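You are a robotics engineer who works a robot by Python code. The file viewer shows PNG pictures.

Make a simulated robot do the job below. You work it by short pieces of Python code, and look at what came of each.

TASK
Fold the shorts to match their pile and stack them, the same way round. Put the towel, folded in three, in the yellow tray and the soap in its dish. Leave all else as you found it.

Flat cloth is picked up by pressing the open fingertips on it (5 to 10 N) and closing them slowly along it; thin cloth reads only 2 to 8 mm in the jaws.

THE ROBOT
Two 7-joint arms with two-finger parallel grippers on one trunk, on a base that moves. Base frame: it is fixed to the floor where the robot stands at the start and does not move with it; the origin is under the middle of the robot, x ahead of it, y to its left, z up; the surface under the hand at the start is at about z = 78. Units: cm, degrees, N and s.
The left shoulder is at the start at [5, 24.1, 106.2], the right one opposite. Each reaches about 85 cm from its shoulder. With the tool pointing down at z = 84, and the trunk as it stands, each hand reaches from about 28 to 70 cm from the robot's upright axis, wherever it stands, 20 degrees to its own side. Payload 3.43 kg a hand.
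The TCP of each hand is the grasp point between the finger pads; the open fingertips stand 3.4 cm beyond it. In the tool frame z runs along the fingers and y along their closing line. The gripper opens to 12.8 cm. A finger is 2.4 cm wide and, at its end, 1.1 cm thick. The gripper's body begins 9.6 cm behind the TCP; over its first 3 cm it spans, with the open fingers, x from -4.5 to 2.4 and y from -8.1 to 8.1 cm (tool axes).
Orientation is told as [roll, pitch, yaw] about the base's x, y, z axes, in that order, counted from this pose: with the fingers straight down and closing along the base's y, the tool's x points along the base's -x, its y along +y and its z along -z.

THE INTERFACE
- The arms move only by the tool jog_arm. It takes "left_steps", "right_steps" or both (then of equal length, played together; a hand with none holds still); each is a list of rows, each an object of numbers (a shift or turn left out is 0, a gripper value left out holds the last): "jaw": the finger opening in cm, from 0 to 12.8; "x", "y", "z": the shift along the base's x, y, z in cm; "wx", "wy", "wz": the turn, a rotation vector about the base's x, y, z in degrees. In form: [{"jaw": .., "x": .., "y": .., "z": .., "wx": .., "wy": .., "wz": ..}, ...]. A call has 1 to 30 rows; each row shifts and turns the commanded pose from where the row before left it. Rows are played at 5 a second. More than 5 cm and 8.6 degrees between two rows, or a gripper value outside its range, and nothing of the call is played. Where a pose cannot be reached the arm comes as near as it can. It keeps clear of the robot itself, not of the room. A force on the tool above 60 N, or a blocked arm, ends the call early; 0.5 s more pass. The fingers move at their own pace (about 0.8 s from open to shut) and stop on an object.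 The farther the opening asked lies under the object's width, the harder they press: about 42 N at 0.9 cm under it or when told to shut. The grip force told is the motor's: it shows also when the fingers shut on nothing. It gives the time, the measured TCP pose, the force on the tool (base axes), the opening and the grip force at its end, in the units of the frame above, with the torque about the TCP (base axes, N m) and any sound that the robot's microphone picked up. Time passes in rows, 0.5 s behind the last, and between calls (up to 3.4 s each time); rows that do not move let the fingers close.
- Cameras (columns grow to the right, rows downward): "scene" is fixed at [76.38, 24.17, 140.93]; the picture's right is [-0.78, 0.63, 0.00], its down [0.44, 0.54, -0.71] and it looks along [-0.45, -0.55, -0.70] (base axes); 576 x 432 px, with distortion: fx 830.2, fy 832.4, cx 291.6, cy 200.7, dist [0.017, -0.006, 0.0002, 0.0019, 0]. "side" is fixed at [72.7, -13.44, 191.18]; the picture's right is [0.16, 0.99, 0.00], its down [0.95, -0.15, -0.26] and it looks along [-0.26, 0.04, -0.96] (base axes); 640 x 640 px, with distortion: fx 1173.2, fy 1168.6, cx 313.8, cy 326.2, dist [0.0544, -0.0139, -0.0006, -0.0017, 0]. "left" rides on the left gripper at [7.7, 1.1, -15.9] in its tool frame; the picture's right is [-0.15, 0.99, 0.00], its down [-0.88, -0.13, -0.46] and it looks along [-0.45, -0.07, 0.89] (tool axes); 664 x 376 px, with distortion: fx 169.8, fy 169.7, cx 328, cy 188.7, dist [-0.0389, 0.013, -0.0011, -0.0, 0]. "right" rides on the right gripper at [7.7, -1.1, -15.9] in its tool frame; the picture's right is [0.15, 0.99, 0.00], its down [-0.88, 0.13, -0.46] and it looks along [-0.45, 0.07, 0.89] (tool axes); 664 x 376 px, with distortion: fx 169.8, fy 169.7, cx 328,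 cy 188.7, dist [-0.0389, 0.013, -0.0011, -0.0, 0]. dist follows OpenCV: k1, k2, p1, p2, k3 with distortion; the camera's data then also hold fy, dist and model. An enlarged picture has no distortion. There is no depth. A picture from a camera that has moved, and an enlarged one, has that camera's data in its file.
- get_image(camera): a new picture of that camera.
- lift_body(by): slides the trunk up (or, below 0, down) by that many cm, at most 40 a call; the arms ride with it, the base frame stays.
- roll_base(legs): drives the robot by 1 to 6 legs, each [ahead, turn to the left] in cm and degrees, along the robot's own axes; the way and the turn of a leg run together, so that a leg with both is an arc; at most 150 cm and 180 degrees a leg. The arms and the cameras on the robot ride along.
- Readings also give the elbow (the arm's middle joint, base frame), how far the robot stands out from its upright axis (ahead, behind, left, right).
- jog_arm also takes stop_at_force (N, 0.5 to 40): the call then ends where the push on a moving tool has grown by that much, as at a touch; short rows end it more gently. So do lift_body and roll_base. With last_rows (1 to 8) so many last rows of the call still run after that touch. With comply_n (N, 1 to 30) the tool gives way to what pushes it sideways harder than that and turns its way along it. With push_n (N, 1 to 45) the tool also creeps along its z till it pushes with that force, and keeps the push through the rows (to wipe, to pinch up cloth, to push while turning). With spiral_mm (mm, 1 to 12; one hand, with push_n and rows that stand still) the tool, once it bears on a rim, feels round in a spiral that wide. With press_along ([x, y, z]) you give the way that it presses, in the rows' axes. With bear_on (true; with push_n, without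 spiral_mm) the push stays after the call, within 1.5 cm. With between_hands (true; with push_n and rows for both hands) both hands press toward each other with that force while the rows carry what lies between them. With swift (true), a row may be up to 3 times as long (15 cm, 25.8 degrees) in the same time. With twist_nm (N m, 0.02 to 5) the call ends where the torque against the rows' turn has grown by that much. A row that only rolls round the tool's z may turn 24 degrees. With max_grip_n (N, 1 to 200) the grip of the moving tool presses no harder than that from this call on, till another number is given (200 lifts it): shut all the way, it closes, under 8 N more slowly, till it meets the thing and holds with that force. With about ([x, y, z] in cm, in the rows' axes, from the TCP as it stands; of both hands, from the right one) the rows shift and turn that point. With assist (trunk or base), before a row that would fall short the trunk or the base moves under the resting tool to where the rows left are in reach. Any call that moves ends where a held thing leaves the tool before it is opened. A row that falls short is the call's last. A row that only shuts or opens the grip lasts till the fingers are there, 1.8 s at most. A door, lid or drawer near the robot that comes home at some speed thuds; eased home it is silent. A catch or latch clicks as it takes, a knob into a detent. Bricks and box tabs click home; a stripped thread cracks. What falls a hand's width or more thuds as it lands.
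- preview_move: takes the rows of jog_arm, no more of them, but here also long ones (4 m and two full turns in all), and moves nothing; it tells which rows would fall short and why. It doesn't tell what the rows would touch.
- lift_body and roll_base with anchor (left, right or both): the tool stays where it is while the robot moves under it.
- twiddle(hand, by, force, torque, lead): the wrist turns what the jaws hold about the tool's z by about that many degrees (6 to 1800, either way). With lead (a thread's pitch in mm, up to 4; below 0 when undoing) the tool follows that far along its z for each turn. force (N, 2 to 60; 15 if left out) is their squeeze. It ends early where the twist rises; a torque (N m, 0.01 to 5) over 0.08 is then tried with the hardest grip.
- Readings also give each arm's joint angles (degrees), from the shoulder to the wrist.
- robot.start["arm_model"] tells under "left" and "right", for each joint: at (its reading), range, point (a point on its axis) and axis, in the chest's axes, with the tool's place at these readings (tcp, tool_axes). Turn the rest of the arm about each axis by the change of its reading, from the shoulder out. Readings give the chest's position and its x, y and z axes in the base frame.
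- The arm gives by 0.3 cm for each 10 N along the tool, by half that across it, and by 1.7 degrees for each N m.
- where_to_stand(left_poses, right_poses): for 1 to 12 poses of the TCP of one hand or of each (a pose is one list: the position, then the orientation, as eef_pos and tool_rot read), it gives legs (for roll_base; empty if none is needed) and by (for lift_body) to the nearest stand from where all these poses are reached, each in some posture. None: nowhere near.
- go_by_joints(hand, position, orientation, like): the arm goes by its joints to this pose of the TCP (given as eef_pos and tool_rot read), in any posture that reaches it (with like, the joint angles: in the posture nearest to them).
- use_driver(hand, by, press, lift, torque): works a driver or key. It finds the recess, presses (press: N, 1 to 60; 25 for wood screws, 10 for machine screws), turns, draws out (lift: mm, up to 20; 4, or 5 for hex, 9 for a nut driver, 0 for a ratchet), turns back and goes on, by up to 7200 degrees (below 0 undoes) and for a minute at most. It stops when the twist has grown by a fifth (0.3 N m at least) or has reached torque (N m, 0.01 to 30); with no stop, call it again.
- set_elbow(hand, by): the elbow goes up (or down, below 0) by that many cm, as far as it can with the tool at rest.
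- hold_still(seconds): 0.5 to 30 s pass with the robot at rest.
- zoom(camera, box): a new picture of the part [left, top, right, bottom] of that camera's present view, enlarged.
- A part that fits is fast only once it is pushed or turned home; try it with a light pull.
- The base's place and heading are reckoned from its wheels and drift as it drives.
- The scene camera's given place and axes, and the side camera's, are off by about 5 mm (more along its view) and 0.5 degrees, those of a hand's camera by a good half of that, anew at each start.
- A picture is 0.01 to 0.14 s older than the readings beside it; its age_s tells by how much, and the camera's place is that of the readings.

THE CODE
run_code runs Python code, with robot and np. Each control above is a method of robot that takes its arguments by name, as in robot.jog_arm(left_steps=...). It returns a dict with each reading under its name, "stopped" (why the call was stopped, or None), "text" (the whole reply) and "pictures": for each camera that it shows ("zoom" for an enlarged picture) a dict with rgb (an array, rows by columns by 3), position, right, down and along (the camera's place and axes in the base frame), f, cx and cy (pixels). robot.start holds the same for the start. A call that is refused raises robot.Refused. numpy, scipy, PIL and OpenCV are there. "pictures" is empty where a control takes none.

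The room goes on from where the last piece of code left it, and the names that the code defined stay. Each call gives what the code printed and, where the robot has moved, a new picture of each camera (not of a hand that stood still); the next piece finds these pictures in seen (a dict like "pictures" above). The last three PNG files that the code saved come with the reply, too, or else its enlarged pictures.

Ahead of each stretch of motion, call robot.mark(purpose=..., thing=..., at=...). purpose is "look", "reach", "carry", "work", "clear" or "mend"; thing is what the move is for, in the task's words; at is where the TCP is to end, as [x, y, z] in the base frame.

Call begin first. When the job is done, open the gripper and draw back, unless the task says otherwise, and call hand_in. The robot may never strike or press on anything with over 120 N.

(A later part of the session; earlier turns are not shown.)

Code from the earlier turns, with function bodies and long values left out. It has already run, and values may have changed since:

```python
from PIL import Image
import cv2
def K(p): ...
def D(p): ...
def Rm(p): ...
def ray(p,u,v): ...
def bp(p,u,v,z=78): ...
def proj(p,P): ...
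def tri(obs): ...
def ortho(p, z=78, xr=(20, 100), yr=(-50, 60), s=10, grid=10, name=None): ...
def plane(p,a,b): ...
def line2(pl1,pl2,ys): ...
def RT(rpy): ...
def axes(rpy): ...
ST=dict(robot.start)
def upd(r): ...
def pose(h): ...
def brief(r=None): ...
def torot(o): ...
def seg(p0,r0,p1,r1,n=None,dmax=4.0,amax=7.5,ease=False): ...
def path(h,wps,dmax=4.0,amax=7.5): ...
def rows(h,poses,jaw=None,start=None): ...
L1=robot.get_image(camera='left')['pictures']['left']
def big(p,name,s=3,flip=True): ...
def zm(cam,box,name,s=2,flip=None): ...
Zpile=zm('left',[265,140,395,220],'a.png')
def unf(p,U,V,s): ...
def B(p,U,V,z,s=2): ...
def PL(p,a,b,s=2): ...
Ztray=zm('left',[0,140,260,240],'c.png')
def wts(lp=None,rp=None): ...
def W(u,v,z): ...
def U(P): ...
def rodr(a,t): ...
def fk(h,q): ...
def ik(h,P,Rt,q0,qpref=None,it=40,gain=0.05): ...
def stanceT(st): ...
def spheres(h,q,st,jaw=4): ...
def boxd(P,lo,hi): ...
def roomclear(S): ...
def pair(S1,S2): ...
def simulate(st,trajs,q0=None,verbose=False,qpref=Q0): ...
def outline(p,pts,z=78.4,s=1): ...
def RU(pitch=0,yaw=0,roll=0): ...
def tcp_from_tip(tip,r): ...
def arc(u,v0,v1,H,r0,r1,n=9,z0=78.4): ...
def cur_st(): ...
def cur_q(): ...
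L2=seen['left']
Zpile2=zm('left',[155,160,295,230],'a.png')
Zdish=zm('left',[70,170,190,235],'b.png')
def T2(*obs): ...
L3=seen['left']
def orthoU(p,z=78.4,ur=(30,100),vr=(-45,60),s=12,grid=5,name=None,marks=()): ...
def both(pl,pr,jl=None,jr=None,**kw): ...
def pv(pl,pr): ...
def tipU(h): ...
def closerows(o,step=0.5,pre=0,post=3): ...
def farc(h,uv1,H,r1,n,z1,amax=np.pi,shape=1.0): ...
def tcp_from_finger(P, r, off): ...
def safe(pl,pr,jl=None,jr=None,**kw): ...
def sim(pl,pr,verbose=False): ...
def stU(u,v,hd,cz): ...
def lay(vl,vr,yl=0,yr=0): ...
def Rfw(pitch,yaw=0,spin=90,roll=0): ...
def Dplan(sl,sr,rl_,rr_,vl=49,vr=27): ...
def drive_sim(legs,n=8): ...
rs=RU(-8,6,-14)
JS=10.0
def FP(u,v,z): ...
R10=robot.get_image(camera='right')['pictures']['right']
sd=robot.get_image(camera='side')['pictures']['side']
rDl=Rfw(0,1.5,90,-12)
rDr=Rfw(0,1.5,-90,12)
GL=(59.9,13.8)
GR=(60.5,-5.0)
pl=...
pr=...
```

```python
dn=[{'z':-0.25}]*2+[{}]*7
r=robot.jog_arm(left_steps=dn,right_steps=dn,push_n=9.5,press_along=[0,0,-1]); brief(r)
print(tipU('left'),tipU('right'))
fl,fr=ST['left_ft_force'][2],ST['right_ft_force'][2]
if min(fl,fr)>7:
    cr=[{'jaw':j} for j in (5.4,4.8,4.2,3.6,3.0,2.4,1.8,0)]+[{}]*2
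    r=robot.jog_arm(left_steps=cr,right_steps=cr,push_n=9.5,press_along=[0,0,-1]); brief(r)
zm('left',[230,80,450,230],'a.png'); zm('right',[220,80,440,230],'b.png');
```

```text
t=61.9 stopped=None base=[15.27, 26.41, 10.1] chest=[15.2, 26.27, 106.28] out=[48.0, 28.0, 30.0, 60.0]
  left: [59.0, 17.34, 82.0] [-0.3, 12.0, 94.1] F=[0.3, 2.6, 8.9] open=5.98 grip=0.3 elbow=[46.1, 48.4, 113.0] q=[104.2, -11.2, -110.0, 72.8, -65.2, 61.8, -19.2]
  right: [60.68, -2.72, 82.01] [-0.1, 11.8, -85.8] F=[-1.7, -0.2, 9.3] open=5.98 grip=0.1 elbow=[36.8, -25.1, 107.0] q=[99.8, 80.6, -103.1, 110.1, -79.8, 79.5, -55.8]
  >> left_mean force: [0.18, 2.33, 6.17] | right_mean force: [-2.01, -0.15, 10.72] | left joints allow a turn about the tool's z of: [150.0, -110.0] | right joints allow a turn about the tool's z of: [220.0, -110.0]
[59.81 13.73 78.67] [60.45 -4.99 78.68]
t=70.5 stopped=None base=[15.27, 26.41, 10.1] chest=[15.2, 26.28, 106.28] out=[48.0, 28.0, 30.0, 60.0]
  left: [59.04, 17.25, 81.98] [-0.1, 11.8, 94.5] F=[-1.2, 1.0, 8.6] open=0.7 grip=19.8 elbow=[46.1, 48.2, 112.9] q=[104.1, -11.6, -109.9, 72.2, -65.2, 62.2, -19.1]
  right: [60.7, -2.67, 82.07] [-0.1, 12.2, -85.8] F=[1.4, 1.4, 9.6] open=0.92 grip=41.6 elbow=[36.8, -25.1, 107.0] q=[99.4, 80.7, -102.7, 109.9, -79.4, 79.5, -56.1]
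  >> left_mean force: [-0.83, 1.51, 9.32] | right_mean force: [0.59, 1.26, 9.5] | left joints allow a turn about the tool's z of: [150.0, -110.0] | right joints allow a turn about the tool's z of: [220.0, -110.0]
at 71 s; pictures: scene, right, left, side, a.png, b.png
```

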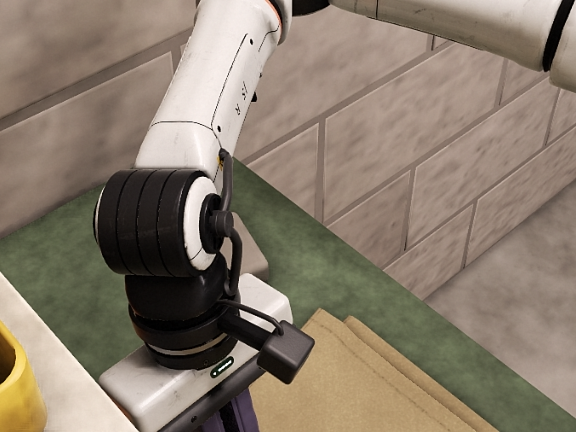

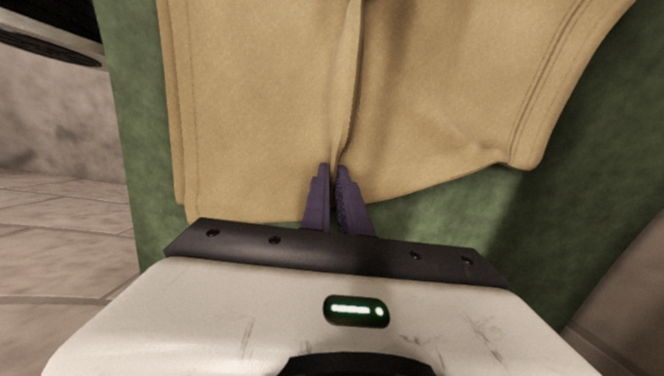

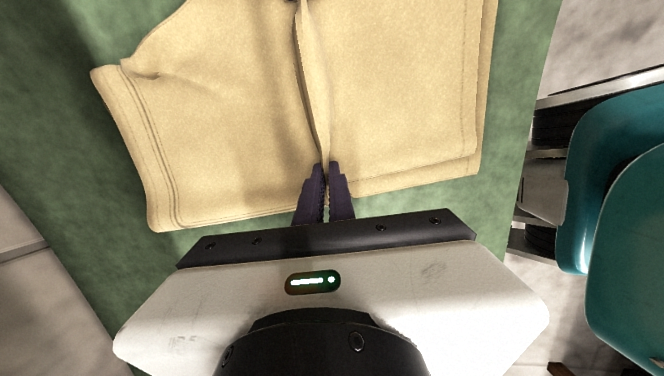

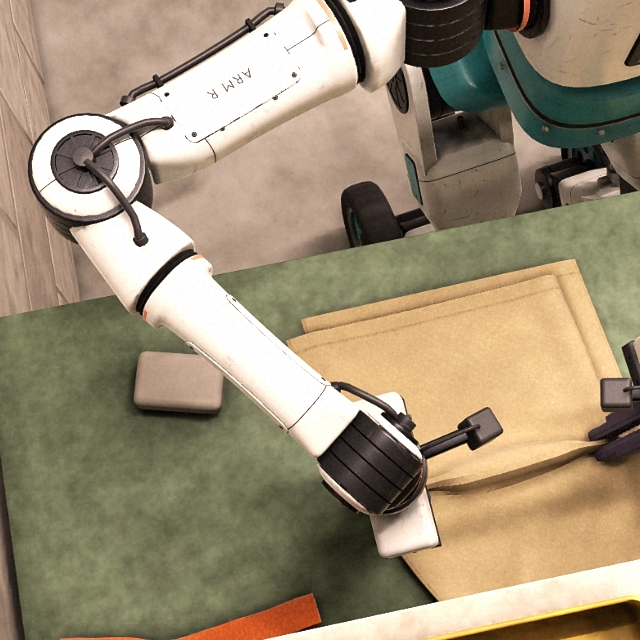

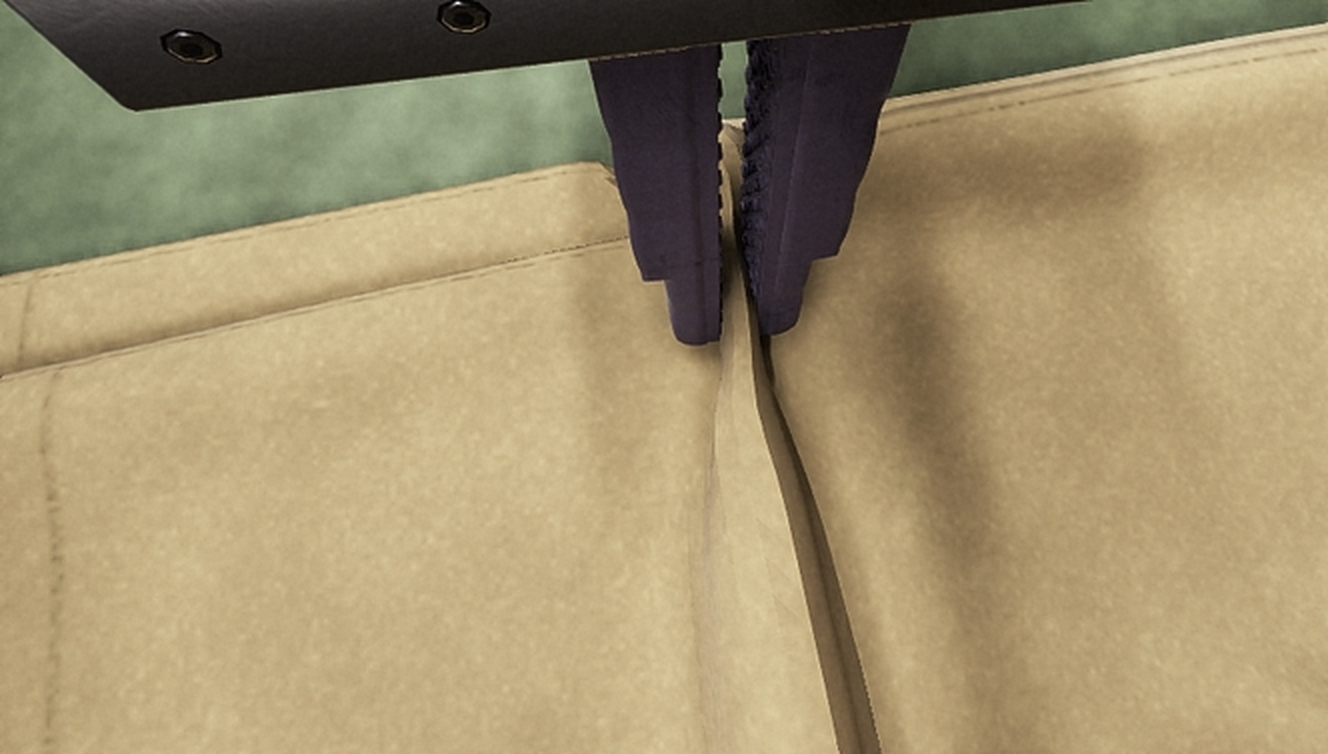

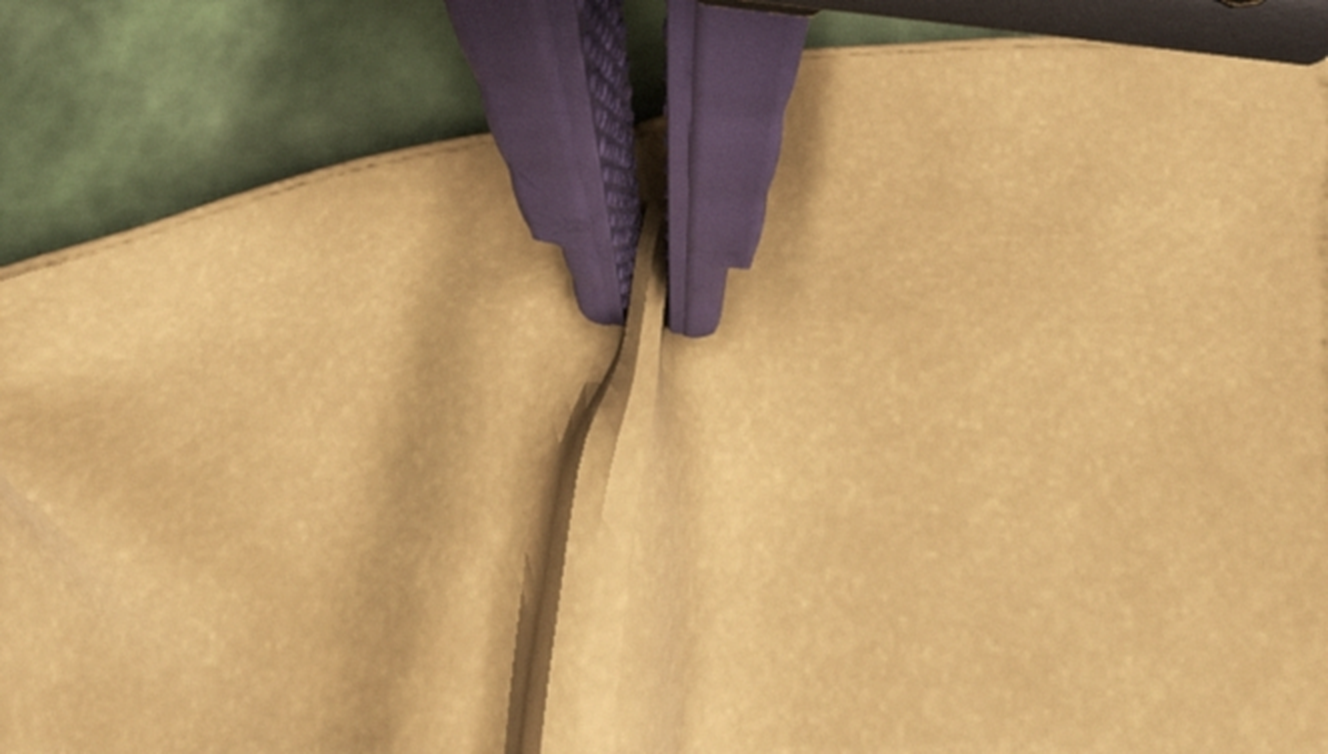

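```python
robot.mark(purpose='work',thing='shorts, cross fold',at=list(tcp_from_tip(W(57,13.8,108),rDl)))
pl=path('left',[(tcp_from_tip(W(59.8,13.8,80.5),rDl),rDl,2),(tcp_from_tip(W(59.6,13.8,89),rDl),rDl,5)])
pr=path('right',[(tcp_from_tip(W(60.4,-5,80.5),rDr),rDr,2),(tcp_from_tip(W(60.1,-5,89),rDr),rDr,5)])
print(sim(pl,pr))
r=safe(pl,pr)
zm('side',[260,240,640,620],'a.png'); zm('scene',[150,230,480,432],'b.png');
```

```text
{'lerr': 0.0, 'lshelf': 4.4, 'lwall': 51.8, 'lq4': 70.7, 'llim': 12.9, 'rerr': 0.0, 'rshelf': 4.2, 'rwall': 11.7, 'rq4': 108.1, 'rlim': 19.5, 'pair': 5.9}
t=72.4 stopped=None base=[15.27, 26.41, 10.1] chest=[15.32, 26.23, 106.28] out=[48.0, 28.0, 30.0, 60.0]
  left: [58.87, 17.43, 91.89] [0.1, 12.4, 94.1] F=[-0.7, -0.1, -1.8] open=0.7 grip=18.9 elbow=[44.8, 49.1, 117.4] q=[112.3, -9.2, -101.5, 71.1, -59.7, 72.1, -20.6]
  right: [60.29, -2.74, 91.82] [-0.1, 12.0, -85.6] F=[-0.4, 4.0, -2.6] open=0.89 grip=39.3 elbow=[37.0, -25.0, 108.4] q=[107.2, 79.8, -93.1, 108.8, -72.7, 95.1, -52.8]
  >> left joints allow a turn about the tool's z of: [150.0, -120.0] | right joints allow a turn about the tool's z of: [220.0, -120.0]
at 72 s; pictures: scene, right, left, side, a.png, b.png
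```

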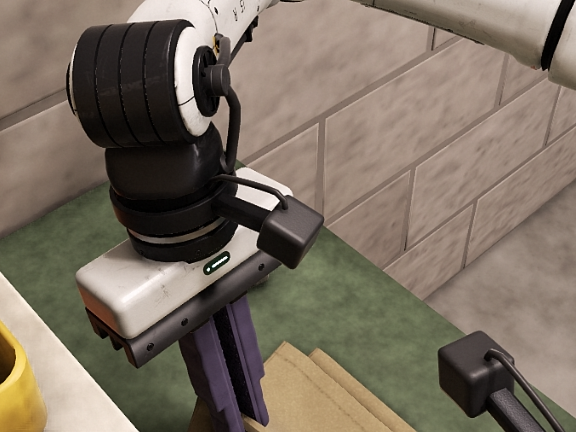

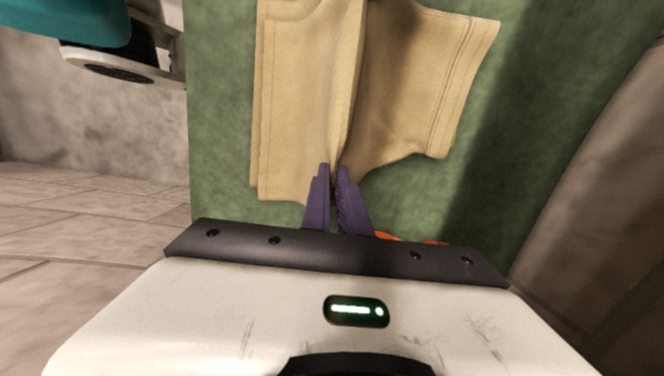

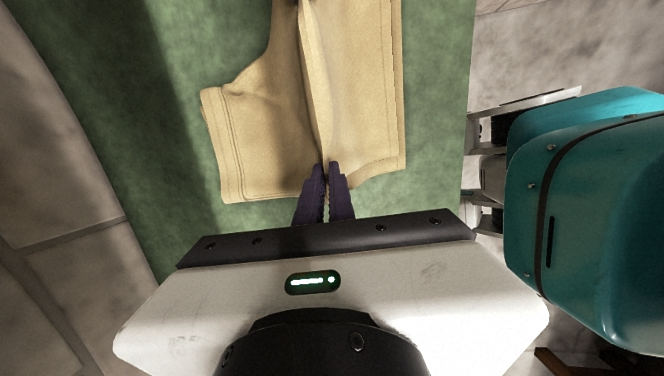

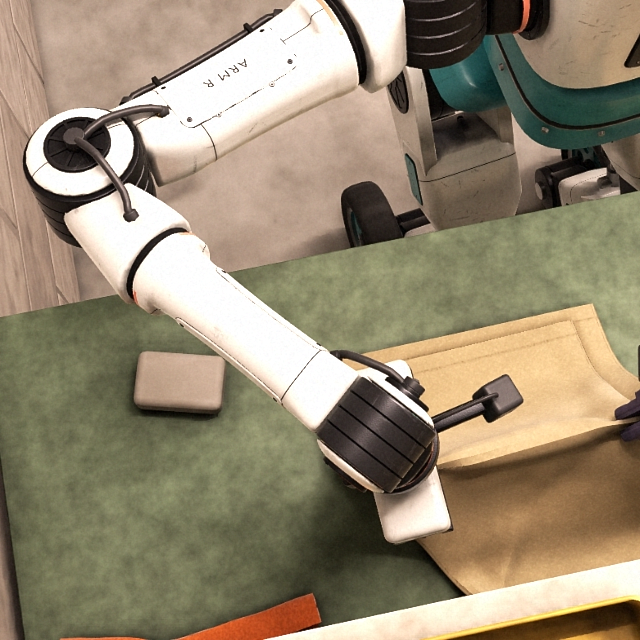

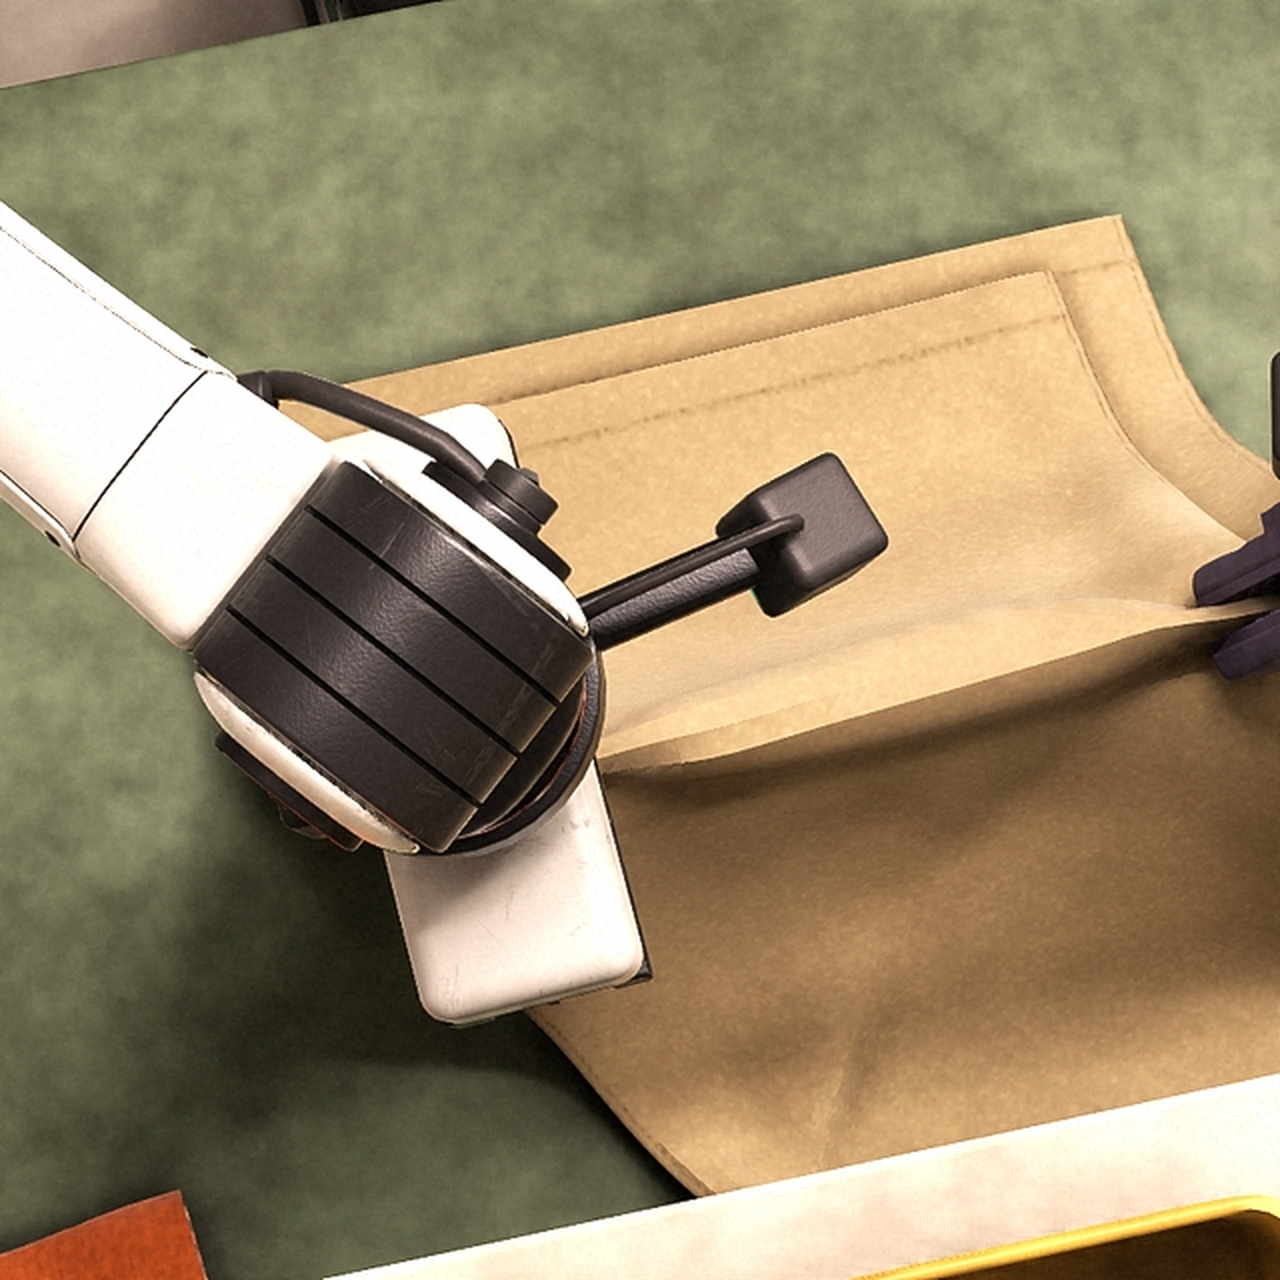

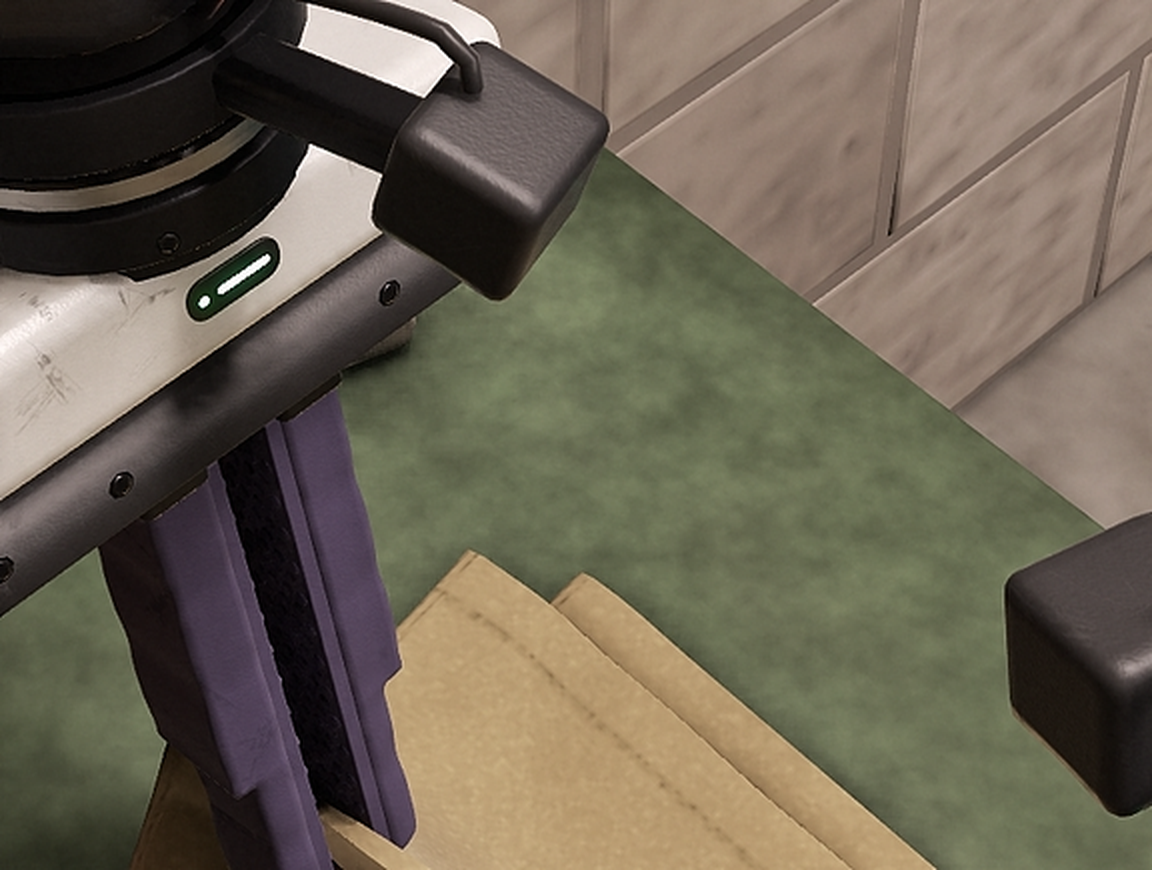

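```python
def DP(u,vl,z,pt,n=None,yaw=0,sp=18.8):
    rl=Rfw(pt,yaw,90,-12); rr=Rfw(pt,yaw,-90,12); du=sp/2*np.sin(np.radians(yaw))
    return (tcp_from_tip(W(u-du,vl,z),rl),rl,n),(tcp_from_tip(W(u+du,vl-sp,z),rr),rr,n)
def DPath(wps):
    L=[DP(*w) for w in wps]; return path('left',[a for a,b in L]),path('right',[b for a,b in L])
pl,pr=DPath([(58.5,14.2,96,-8,4,1)])
r=safe(pl,pr)
robot.mark(purpose='carry',thing='shorts, onto their pile',at=list(DP(73.5,47,119,-62)[0][0]))
r=robot.lift_body(by=15.5); brief(r)
pl,pr=DPath([(58,19,126,-30,6),(62,28,140,-58,6)])
print(sim(pl,pr)); print(pv(pl,pr))
```

```text
t=73.7 stopped=None base=[15.27, 26.41, 10.1] chest=[15.33, 26.23, 106.28] out=[45.0, 28.0, 30.0, 61.0]
  left: [57.05, 17.72, 99.29] [-8.3, 11.7, 92.0] F=[-0.3, -2.9, -1.4] open=0.7 grip=18.8 elbow=[42.3, 50.3, 122.6] q=[122.6, -6.2, -97.0, 78.5, -61.0, 73.7, -14.9]
  right: [58.38, -2.5, 99.28] [8.2, 11.8, -84.6] F=[-1.4, 4.9, -0.9] open=0.89 grip=39.6 elbow=[35.4, -25.6, 108.9] q=[114.1, 82.5, -84.5, 114.3, -70.3, 101.2, -47.5]
  >> left joints allow a turn about the tool's z of: [160.0, -180.0] | right joints allow a turn about the tool's z of: [220.0, -120.0]
t=76.4 stopped=None base=[15.27, 26.41, 10.1] chest=[15.33, 26.22, 121.61] out=[45.0, 28.0, 30.0, 61.0]
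  left: [57.07, 17.72, 114.61] [-8.1, 11.6, 92.0] F=[0.8, -0.4, -1.6] open=0.7 grip=19.0 elbow=[42.1, 50.1, 138.2] q=[123.5, -6.5, -98.0, 78.2, -59.5, 73.0, -15.5]
  right: [58.44, -2.46, 114.63] [8.0, 11.9, -84.6] F=[-1.2, 2.4, -1.9] open=0.89 grip=39.3 elbow=[35.3, -25.6, 124.5] q=[118.4, 82.3, -89.2, 114.1, -69.9, 100.7, -47.7]
{'lerr': 0.0, 'lshelf': 13.5, 'lwall': 53.0, 'lq4': 81.2, 'llim': 18.7, 'rerr': 0.0, 'rshelf': 13.2, 'rwall': 11.4, 'rq4': 115.4, 'rlim': 11.8, 'pair': 6.0}
every row is in reach
at 77 s; pictures: scene, right, left, side
```

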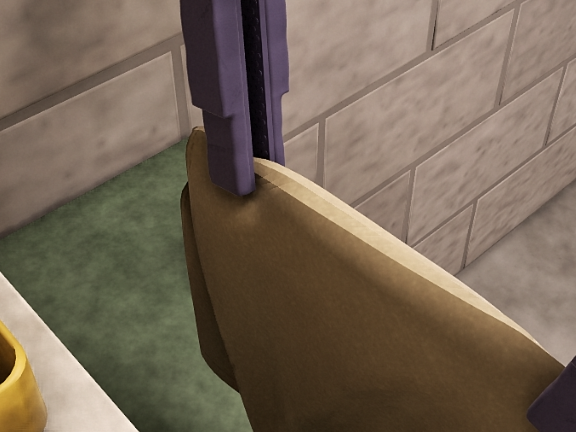

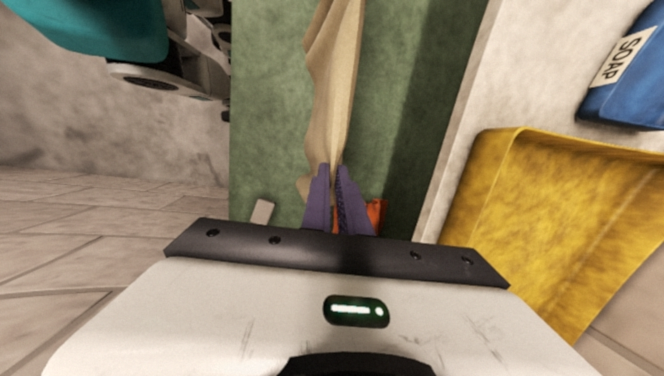

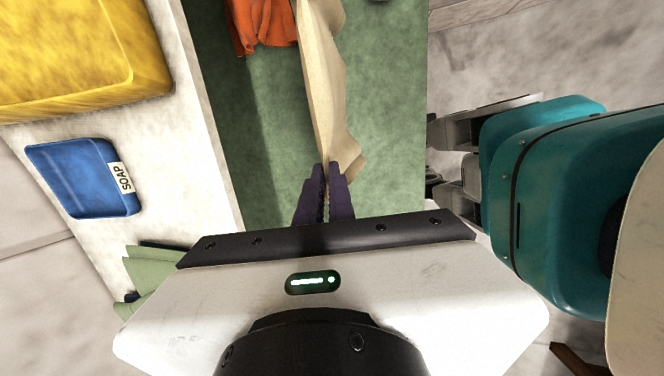

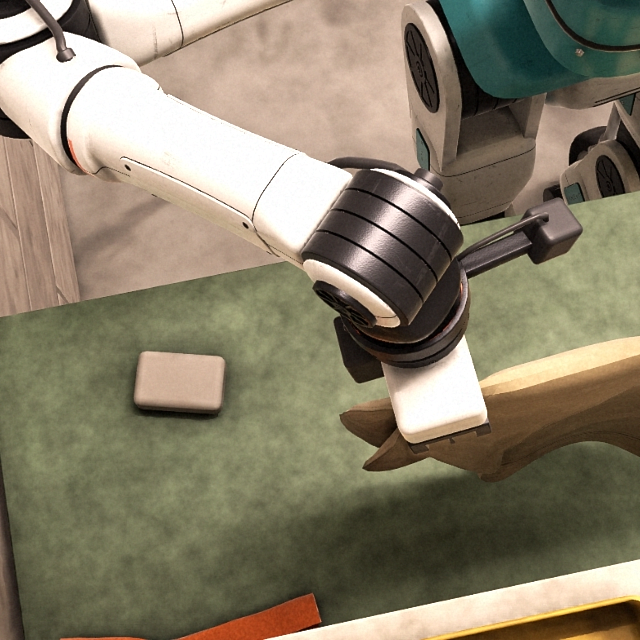

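```python
L11=seen['left']; R11=seen['right']
Zd2=robot.zoom(camera='left',box=[0,0,250,330])['pictures']['zoom']
orthoU(Zd2,z=114.8,ur=(66,106),vr=(-20,40),s=20,name='a.png')
for nm,p in (('L1',L1),('L2',L2),('L3',L3),('R11',R11),('L11',L11)): print(nm,np.round(proj(p,[76.38,24.17,140.93])))
uv=proj(L2,[76.38,24.17,140.93])[0]; im=L2['rgb'].copy(); cv2.circle(im,(int(uv[0]),int(uv[1])),14,(255,0,0),1); Image.fromarray(im).resize((1328,752)).save('b.png')
uv=proj(L1,[76.38,24.17,140.93])[0]
```

```text
L1 [[266. 290.]]
L2 [[126. 307.]]
L3 [[-10000. -10000.]]
R11 [[-10000. -10000.]]
L11 [[-10000. -10000.]]
at 79 s; pictures: a.png, b.png
```

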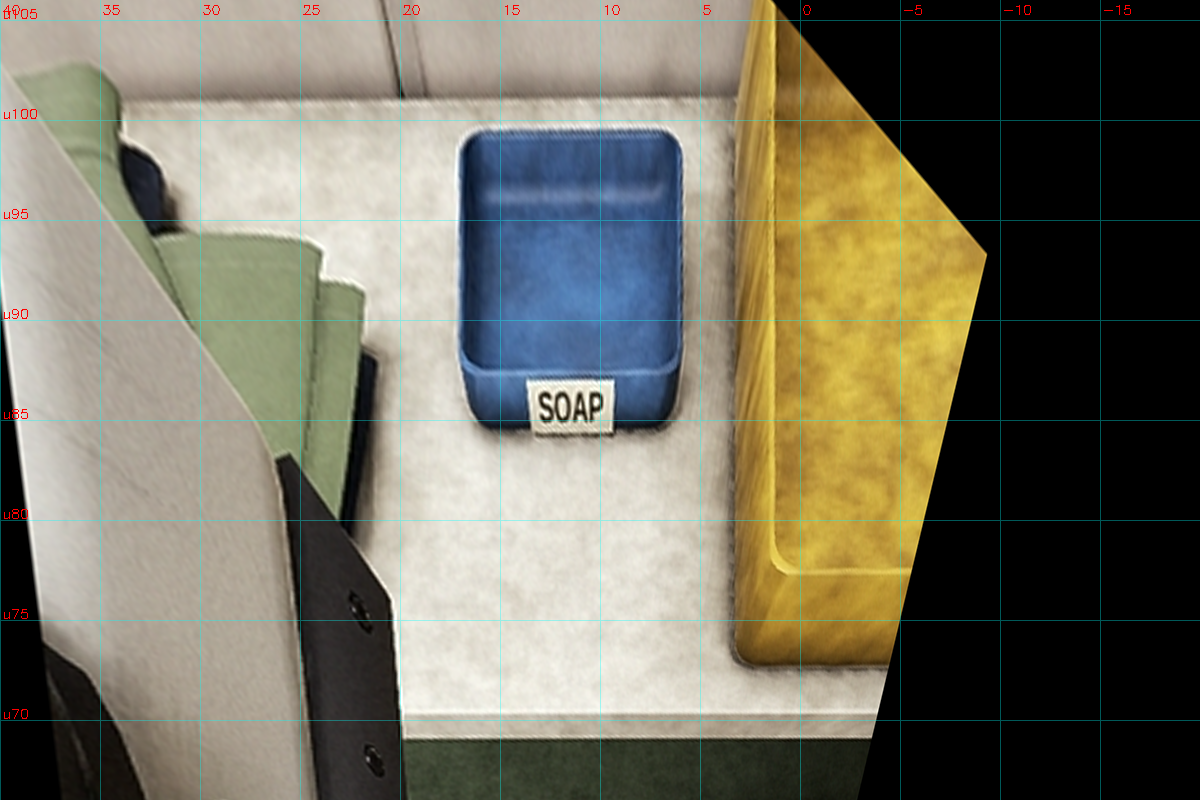

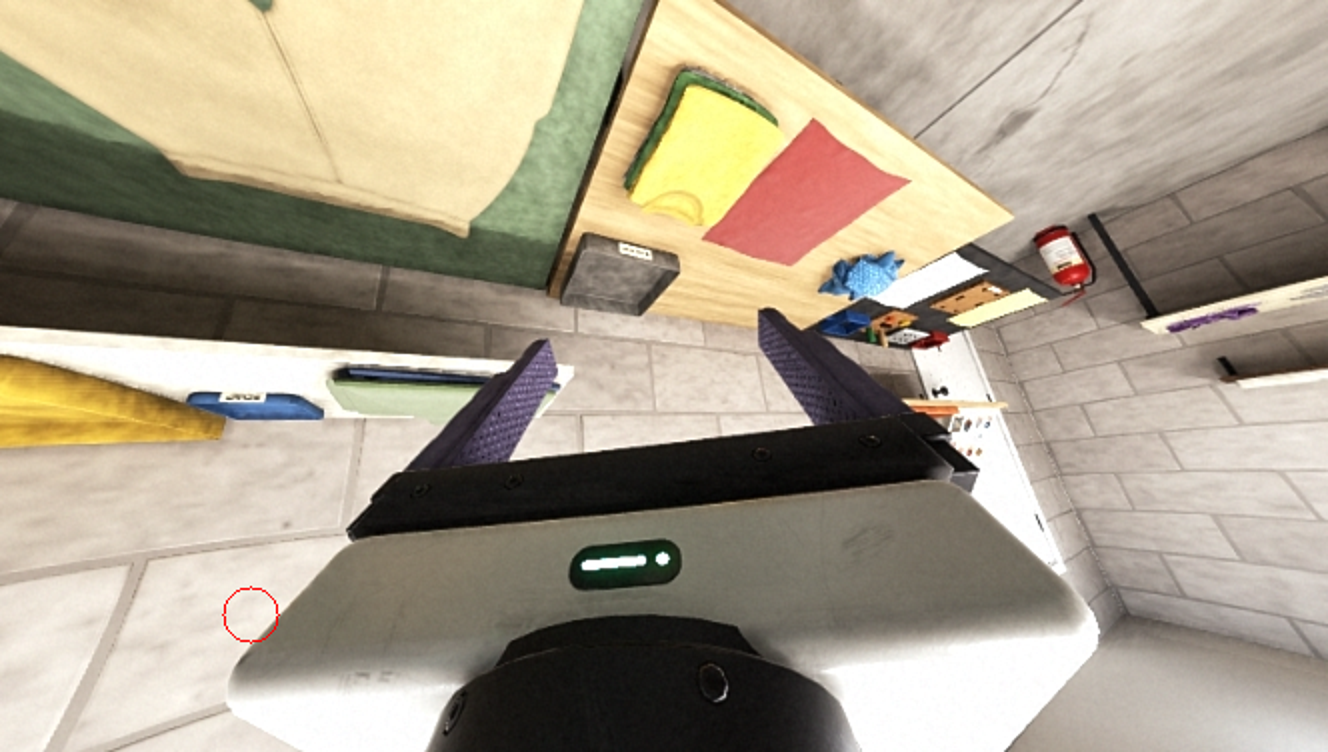

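```python
def viaortho(p,u,v,z): uv=proj(p,W(u,v,z))[0]; return (p,uv[0],uv[1])
def zo(p,U_,V_): return (p,*unf(p,U_,V_,2))
for nm,o in [('waist R',[viaortho(Zd2,102.6,34.6,114.8),zo(Zpile,822,175),zo(Zpile2,748,219)]),('hem up',[viaortho(Zd2,93.9,24.2,114.8),zo(Zpile,1087,212),zo(Zpile2,1091,267)]),('hem low',[viaortho(Zd2,91.7,21.9,114.8),zo(Zpile,1142,224),zo(Zpile2,1166,283)]),
             ('dish BL rim',[viaortho(Zd2,99.1,16.8,114.8),zo(Zdish,327,298)]),('label TL',[viaortho(Zd2,87.0,13.65,114.8),zo(Zdish,665,393)]),('tray FL rim',[viaortho(Zd2,77.6,1.0,114.8),zo(Ztray,415,365)])]:
    X,e=tri(o); print(nm,np.round(U(X),1),e)
pl,pr=DPath([(58,19,126,-30,6),(62,30,141,-58,7)])
r=safe(pl,pr)
L12=robot.get_image(camera='left')['pictures']['left']; R12=robot.get_image(camera='right')['pictures']['right']
orthoU(L12,z=116.2,ur=(64,106),vr=(10,60),s=20,name='a.png');
```

```text
waist R [ 99.3  33.  115.8] [0.13, 0.15, 0.14]
hem up [ 91.3  23.3 115.6] [0.31, 0.12, 0.19]
hem low [ 90.3  21.4 115.2] [0.23, 0.07, 0.17]
dish BL rim [ 98.   16.6 115.1] [0.12, 0.12]
label TL [ 86.2  13.5 115. ] [0.16, 0.16]
tray FL rim [ 73.7   2.4 117.4] [0.22, 0.22]
t=82.1 stopped=None base=[15.27, 26.41, 10.1] chest=[15.33, 26.25, 121.65] out=[47.0, 28.0, 41.0, 54.0]
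  left: [57.69, 33.68, 142.87] [-58.4, 6.5, 82.4] F=[-1.0, 0.1, -1.5] open=0.68 grip=18.2 elbow=[27.4, 64.7, 147.0] q=[151.4, 25.5, -91.6, 100.2, -80.6, 71.7, -20.4]
  right: [58.56, 13.41, 142.96] [58.6, 6.1, -77.0] F=[-2.2, 3.4, -1.3] open=0.65 grip=29.5 elbow=[40.9, -17.2, 138.2] q=[141.7, 51.8, -72.9, 113.4, -86.7, 97.6, -24.7]
  >> left joints allow a turn about the tool's z of: [150.0, -190.0] | right joints allow a turn about the tool's z of: [190.0, -140.0]
at 83 s; pictures: scene, right, left, side, a.png
```

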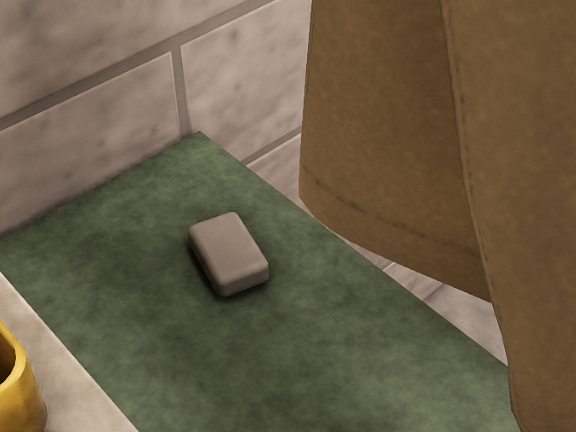

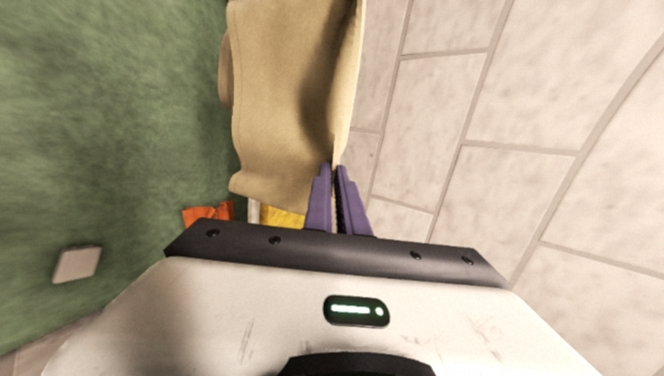

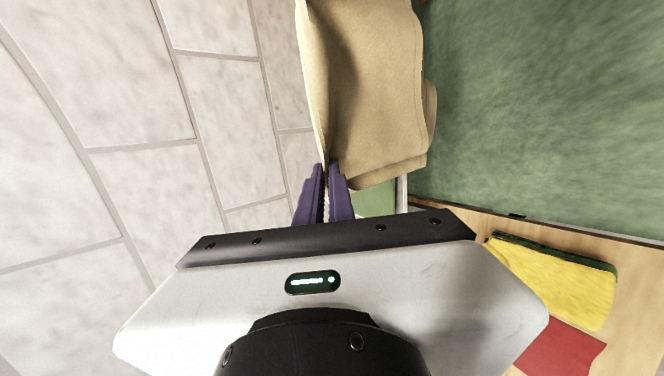

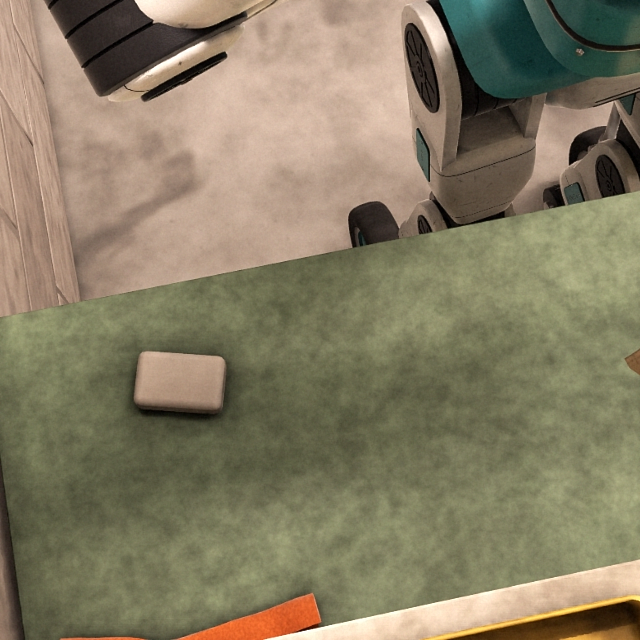

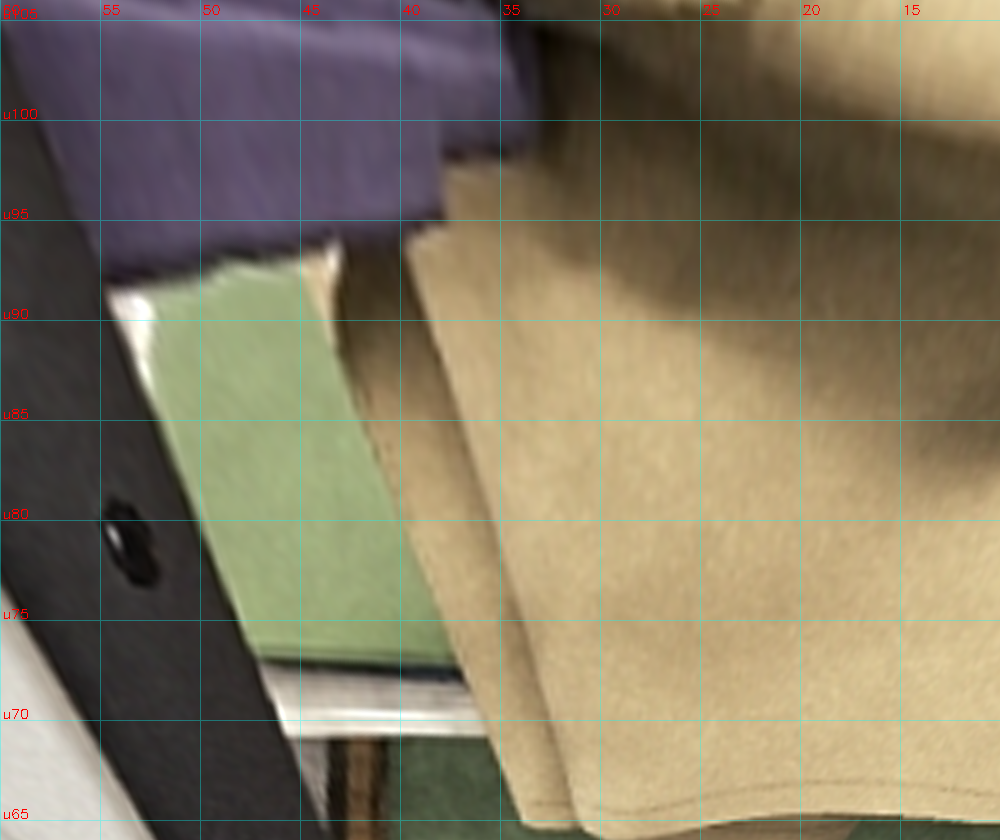

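```python
def zr(cam,box,name,rot,s=2):
    p=robot.zoom(camera=cam,box=box)['pictures']['zoom']; im=Image.fromarray(p['rgb']); im=im.resize((im.width*s,im.height*s),Image.LANCZOS).rotate(rot,expand=True); im.save(name); return p
ZR=zr('right',[170,0,400,240],'a.png',90); ZL=zr('left',[270,0,480,230],'b.png',-90)
r=robot.hold_still(seconds=0.5); brief(r)
```

```text
t=85.0 stopped=None base=[15.27, 26.41, 10.1] chest=[15.31, 26.24, 121.65] out=[47.0, 28.0, 41.0, 54.0]
  left: [57.64, 33.64, 142.87] [-58.3, 6.5, 82.5] F=[-0.3, 0.5, -1.0] open=0.68 grip=18.4 elbow=[27.4, 64.6, 147.0] q=[151.4, 25.4, -91.6, 100.2, -80.6, 71.8, -20.3]
  right: [58.59, 13.35, 142.9] [58.6, 6.1, -76.9] F=[-2.3, 3.2, -1.7] open=0.65 grip=29.7 elbow=[40.9, -17.2, 138.1] q=[141.6, 52.0, -72.9, 113.5, -86.7, 97.5, -24.8]
  >> left_mean force: [-0.33, 0.4, -1.03] | right_mean force: [-2.27, 3.14, -1.73]
at 85 s; pictures: scene, side, a.png, b.png
```

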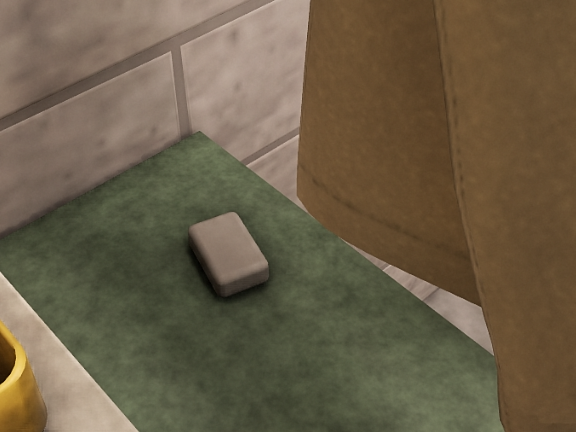

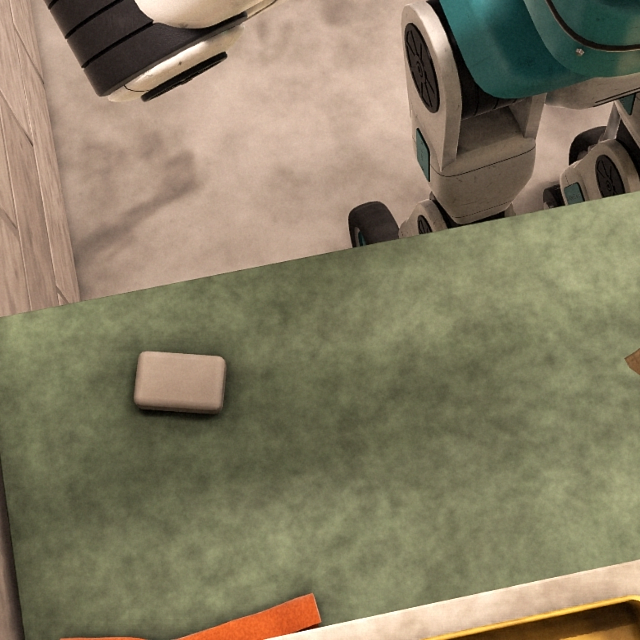

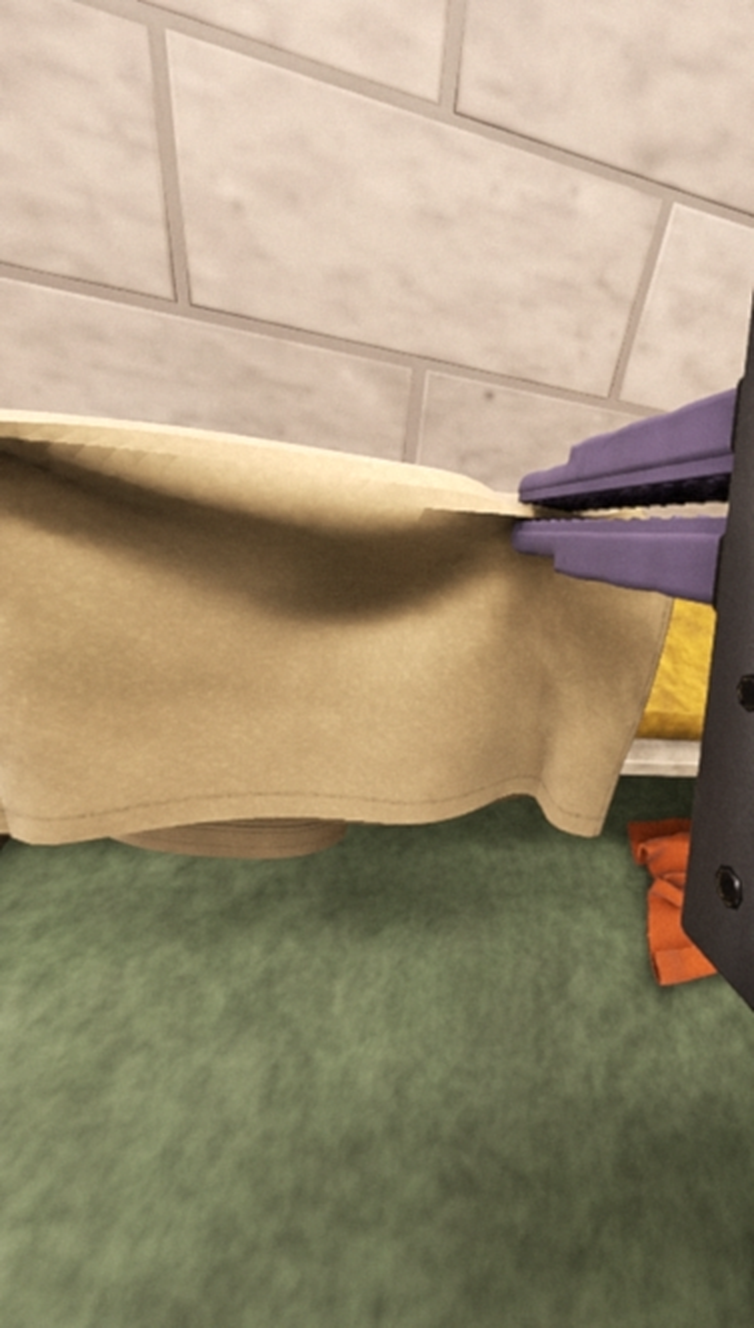

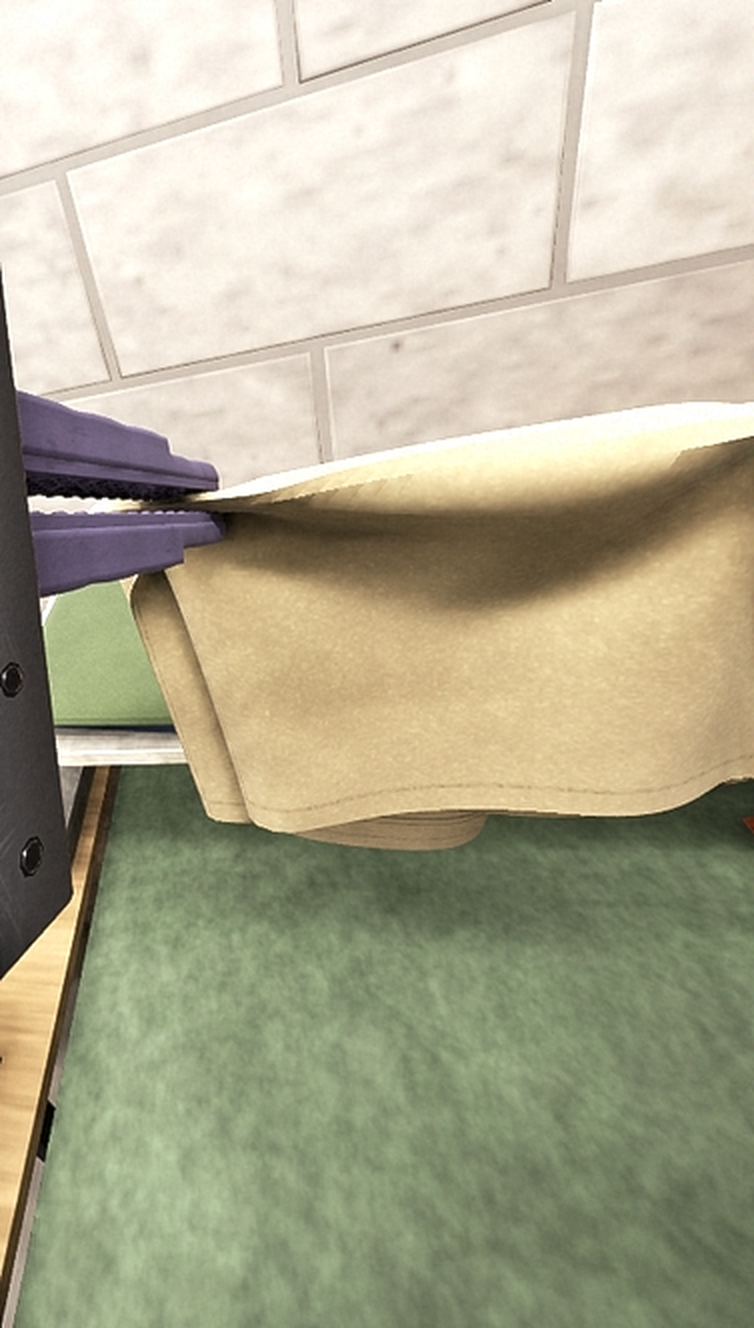

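```python
def unrot(p,U_,V_,rot,s=2):
    h,w=p['rgb'].shape[:2]; U_=(U_+0.5)/s; V_=(V_+0.5)/s
    return (w-V_-0.5,U_-0.5) if rot==90 else (V_-0.5,h-U_-0.5)
X,e=tri([(ZR,*unrot(ZR,343,835,90)),(ZL,*unrot(ZL,482,826,-90))]); print('waist right',np.round(U(X),1),e)
X,e=tri([(ZR,*unrot(ZR,260,857,90)),(ZL,*unrot(ZL,415,849,-90))]); print('waist low',np.round(U(X),1),e)
X,e=tri([(ZR,*unrot(ZR,12,838,90)),(ZL,*unrot(ZL,252,824,-90))]); print('hem left',np.round(U(X),1),e)
wA=[(70,42,143.5,-72,5,0),(84,47.6,143.5,-84,5,-2),(96.8,47.7,143,-88,6,-3)]
wB=[(96.0,47.7,138,-86,4,-3),(78.6,47.7,121.2,-66,14,-3),(75.7,47.7,118.8,-62,4,-3)]
pl,pr=DPath(wA+wB); print(len(pl)); print(sim(pl,pr))
pl,pr=DPath(wA+[(96.0,47.7,138,-86,2,-3),(78.6,47.7,121.2,-66,7,-3),(75.7,47.7,118.8,-62,2,-3)]); print(pv(pl,pr))
```

```text
waist right [ 63.7  18.3 117.6] [0.11, 0.11]
waist low [ 62.1  22.1 118.3] [0.07, 0.07]
hem left [ 59.4  29.9 124.8] [0.15, 0.15]
38
{'lerr': 0.0, 'lshelf': 6.5, 'lwall': 70.6, 'lq4': 47.3, 'llim': 25.2, 'rerr': 0.0, 'rshelf': 6.7, 'rwall': 20.7, 'rq4': 59.2, 'rlim': 20.7, 'pair': 6.0}
every row is in reach
at 85 s; pictures: scene, side
```

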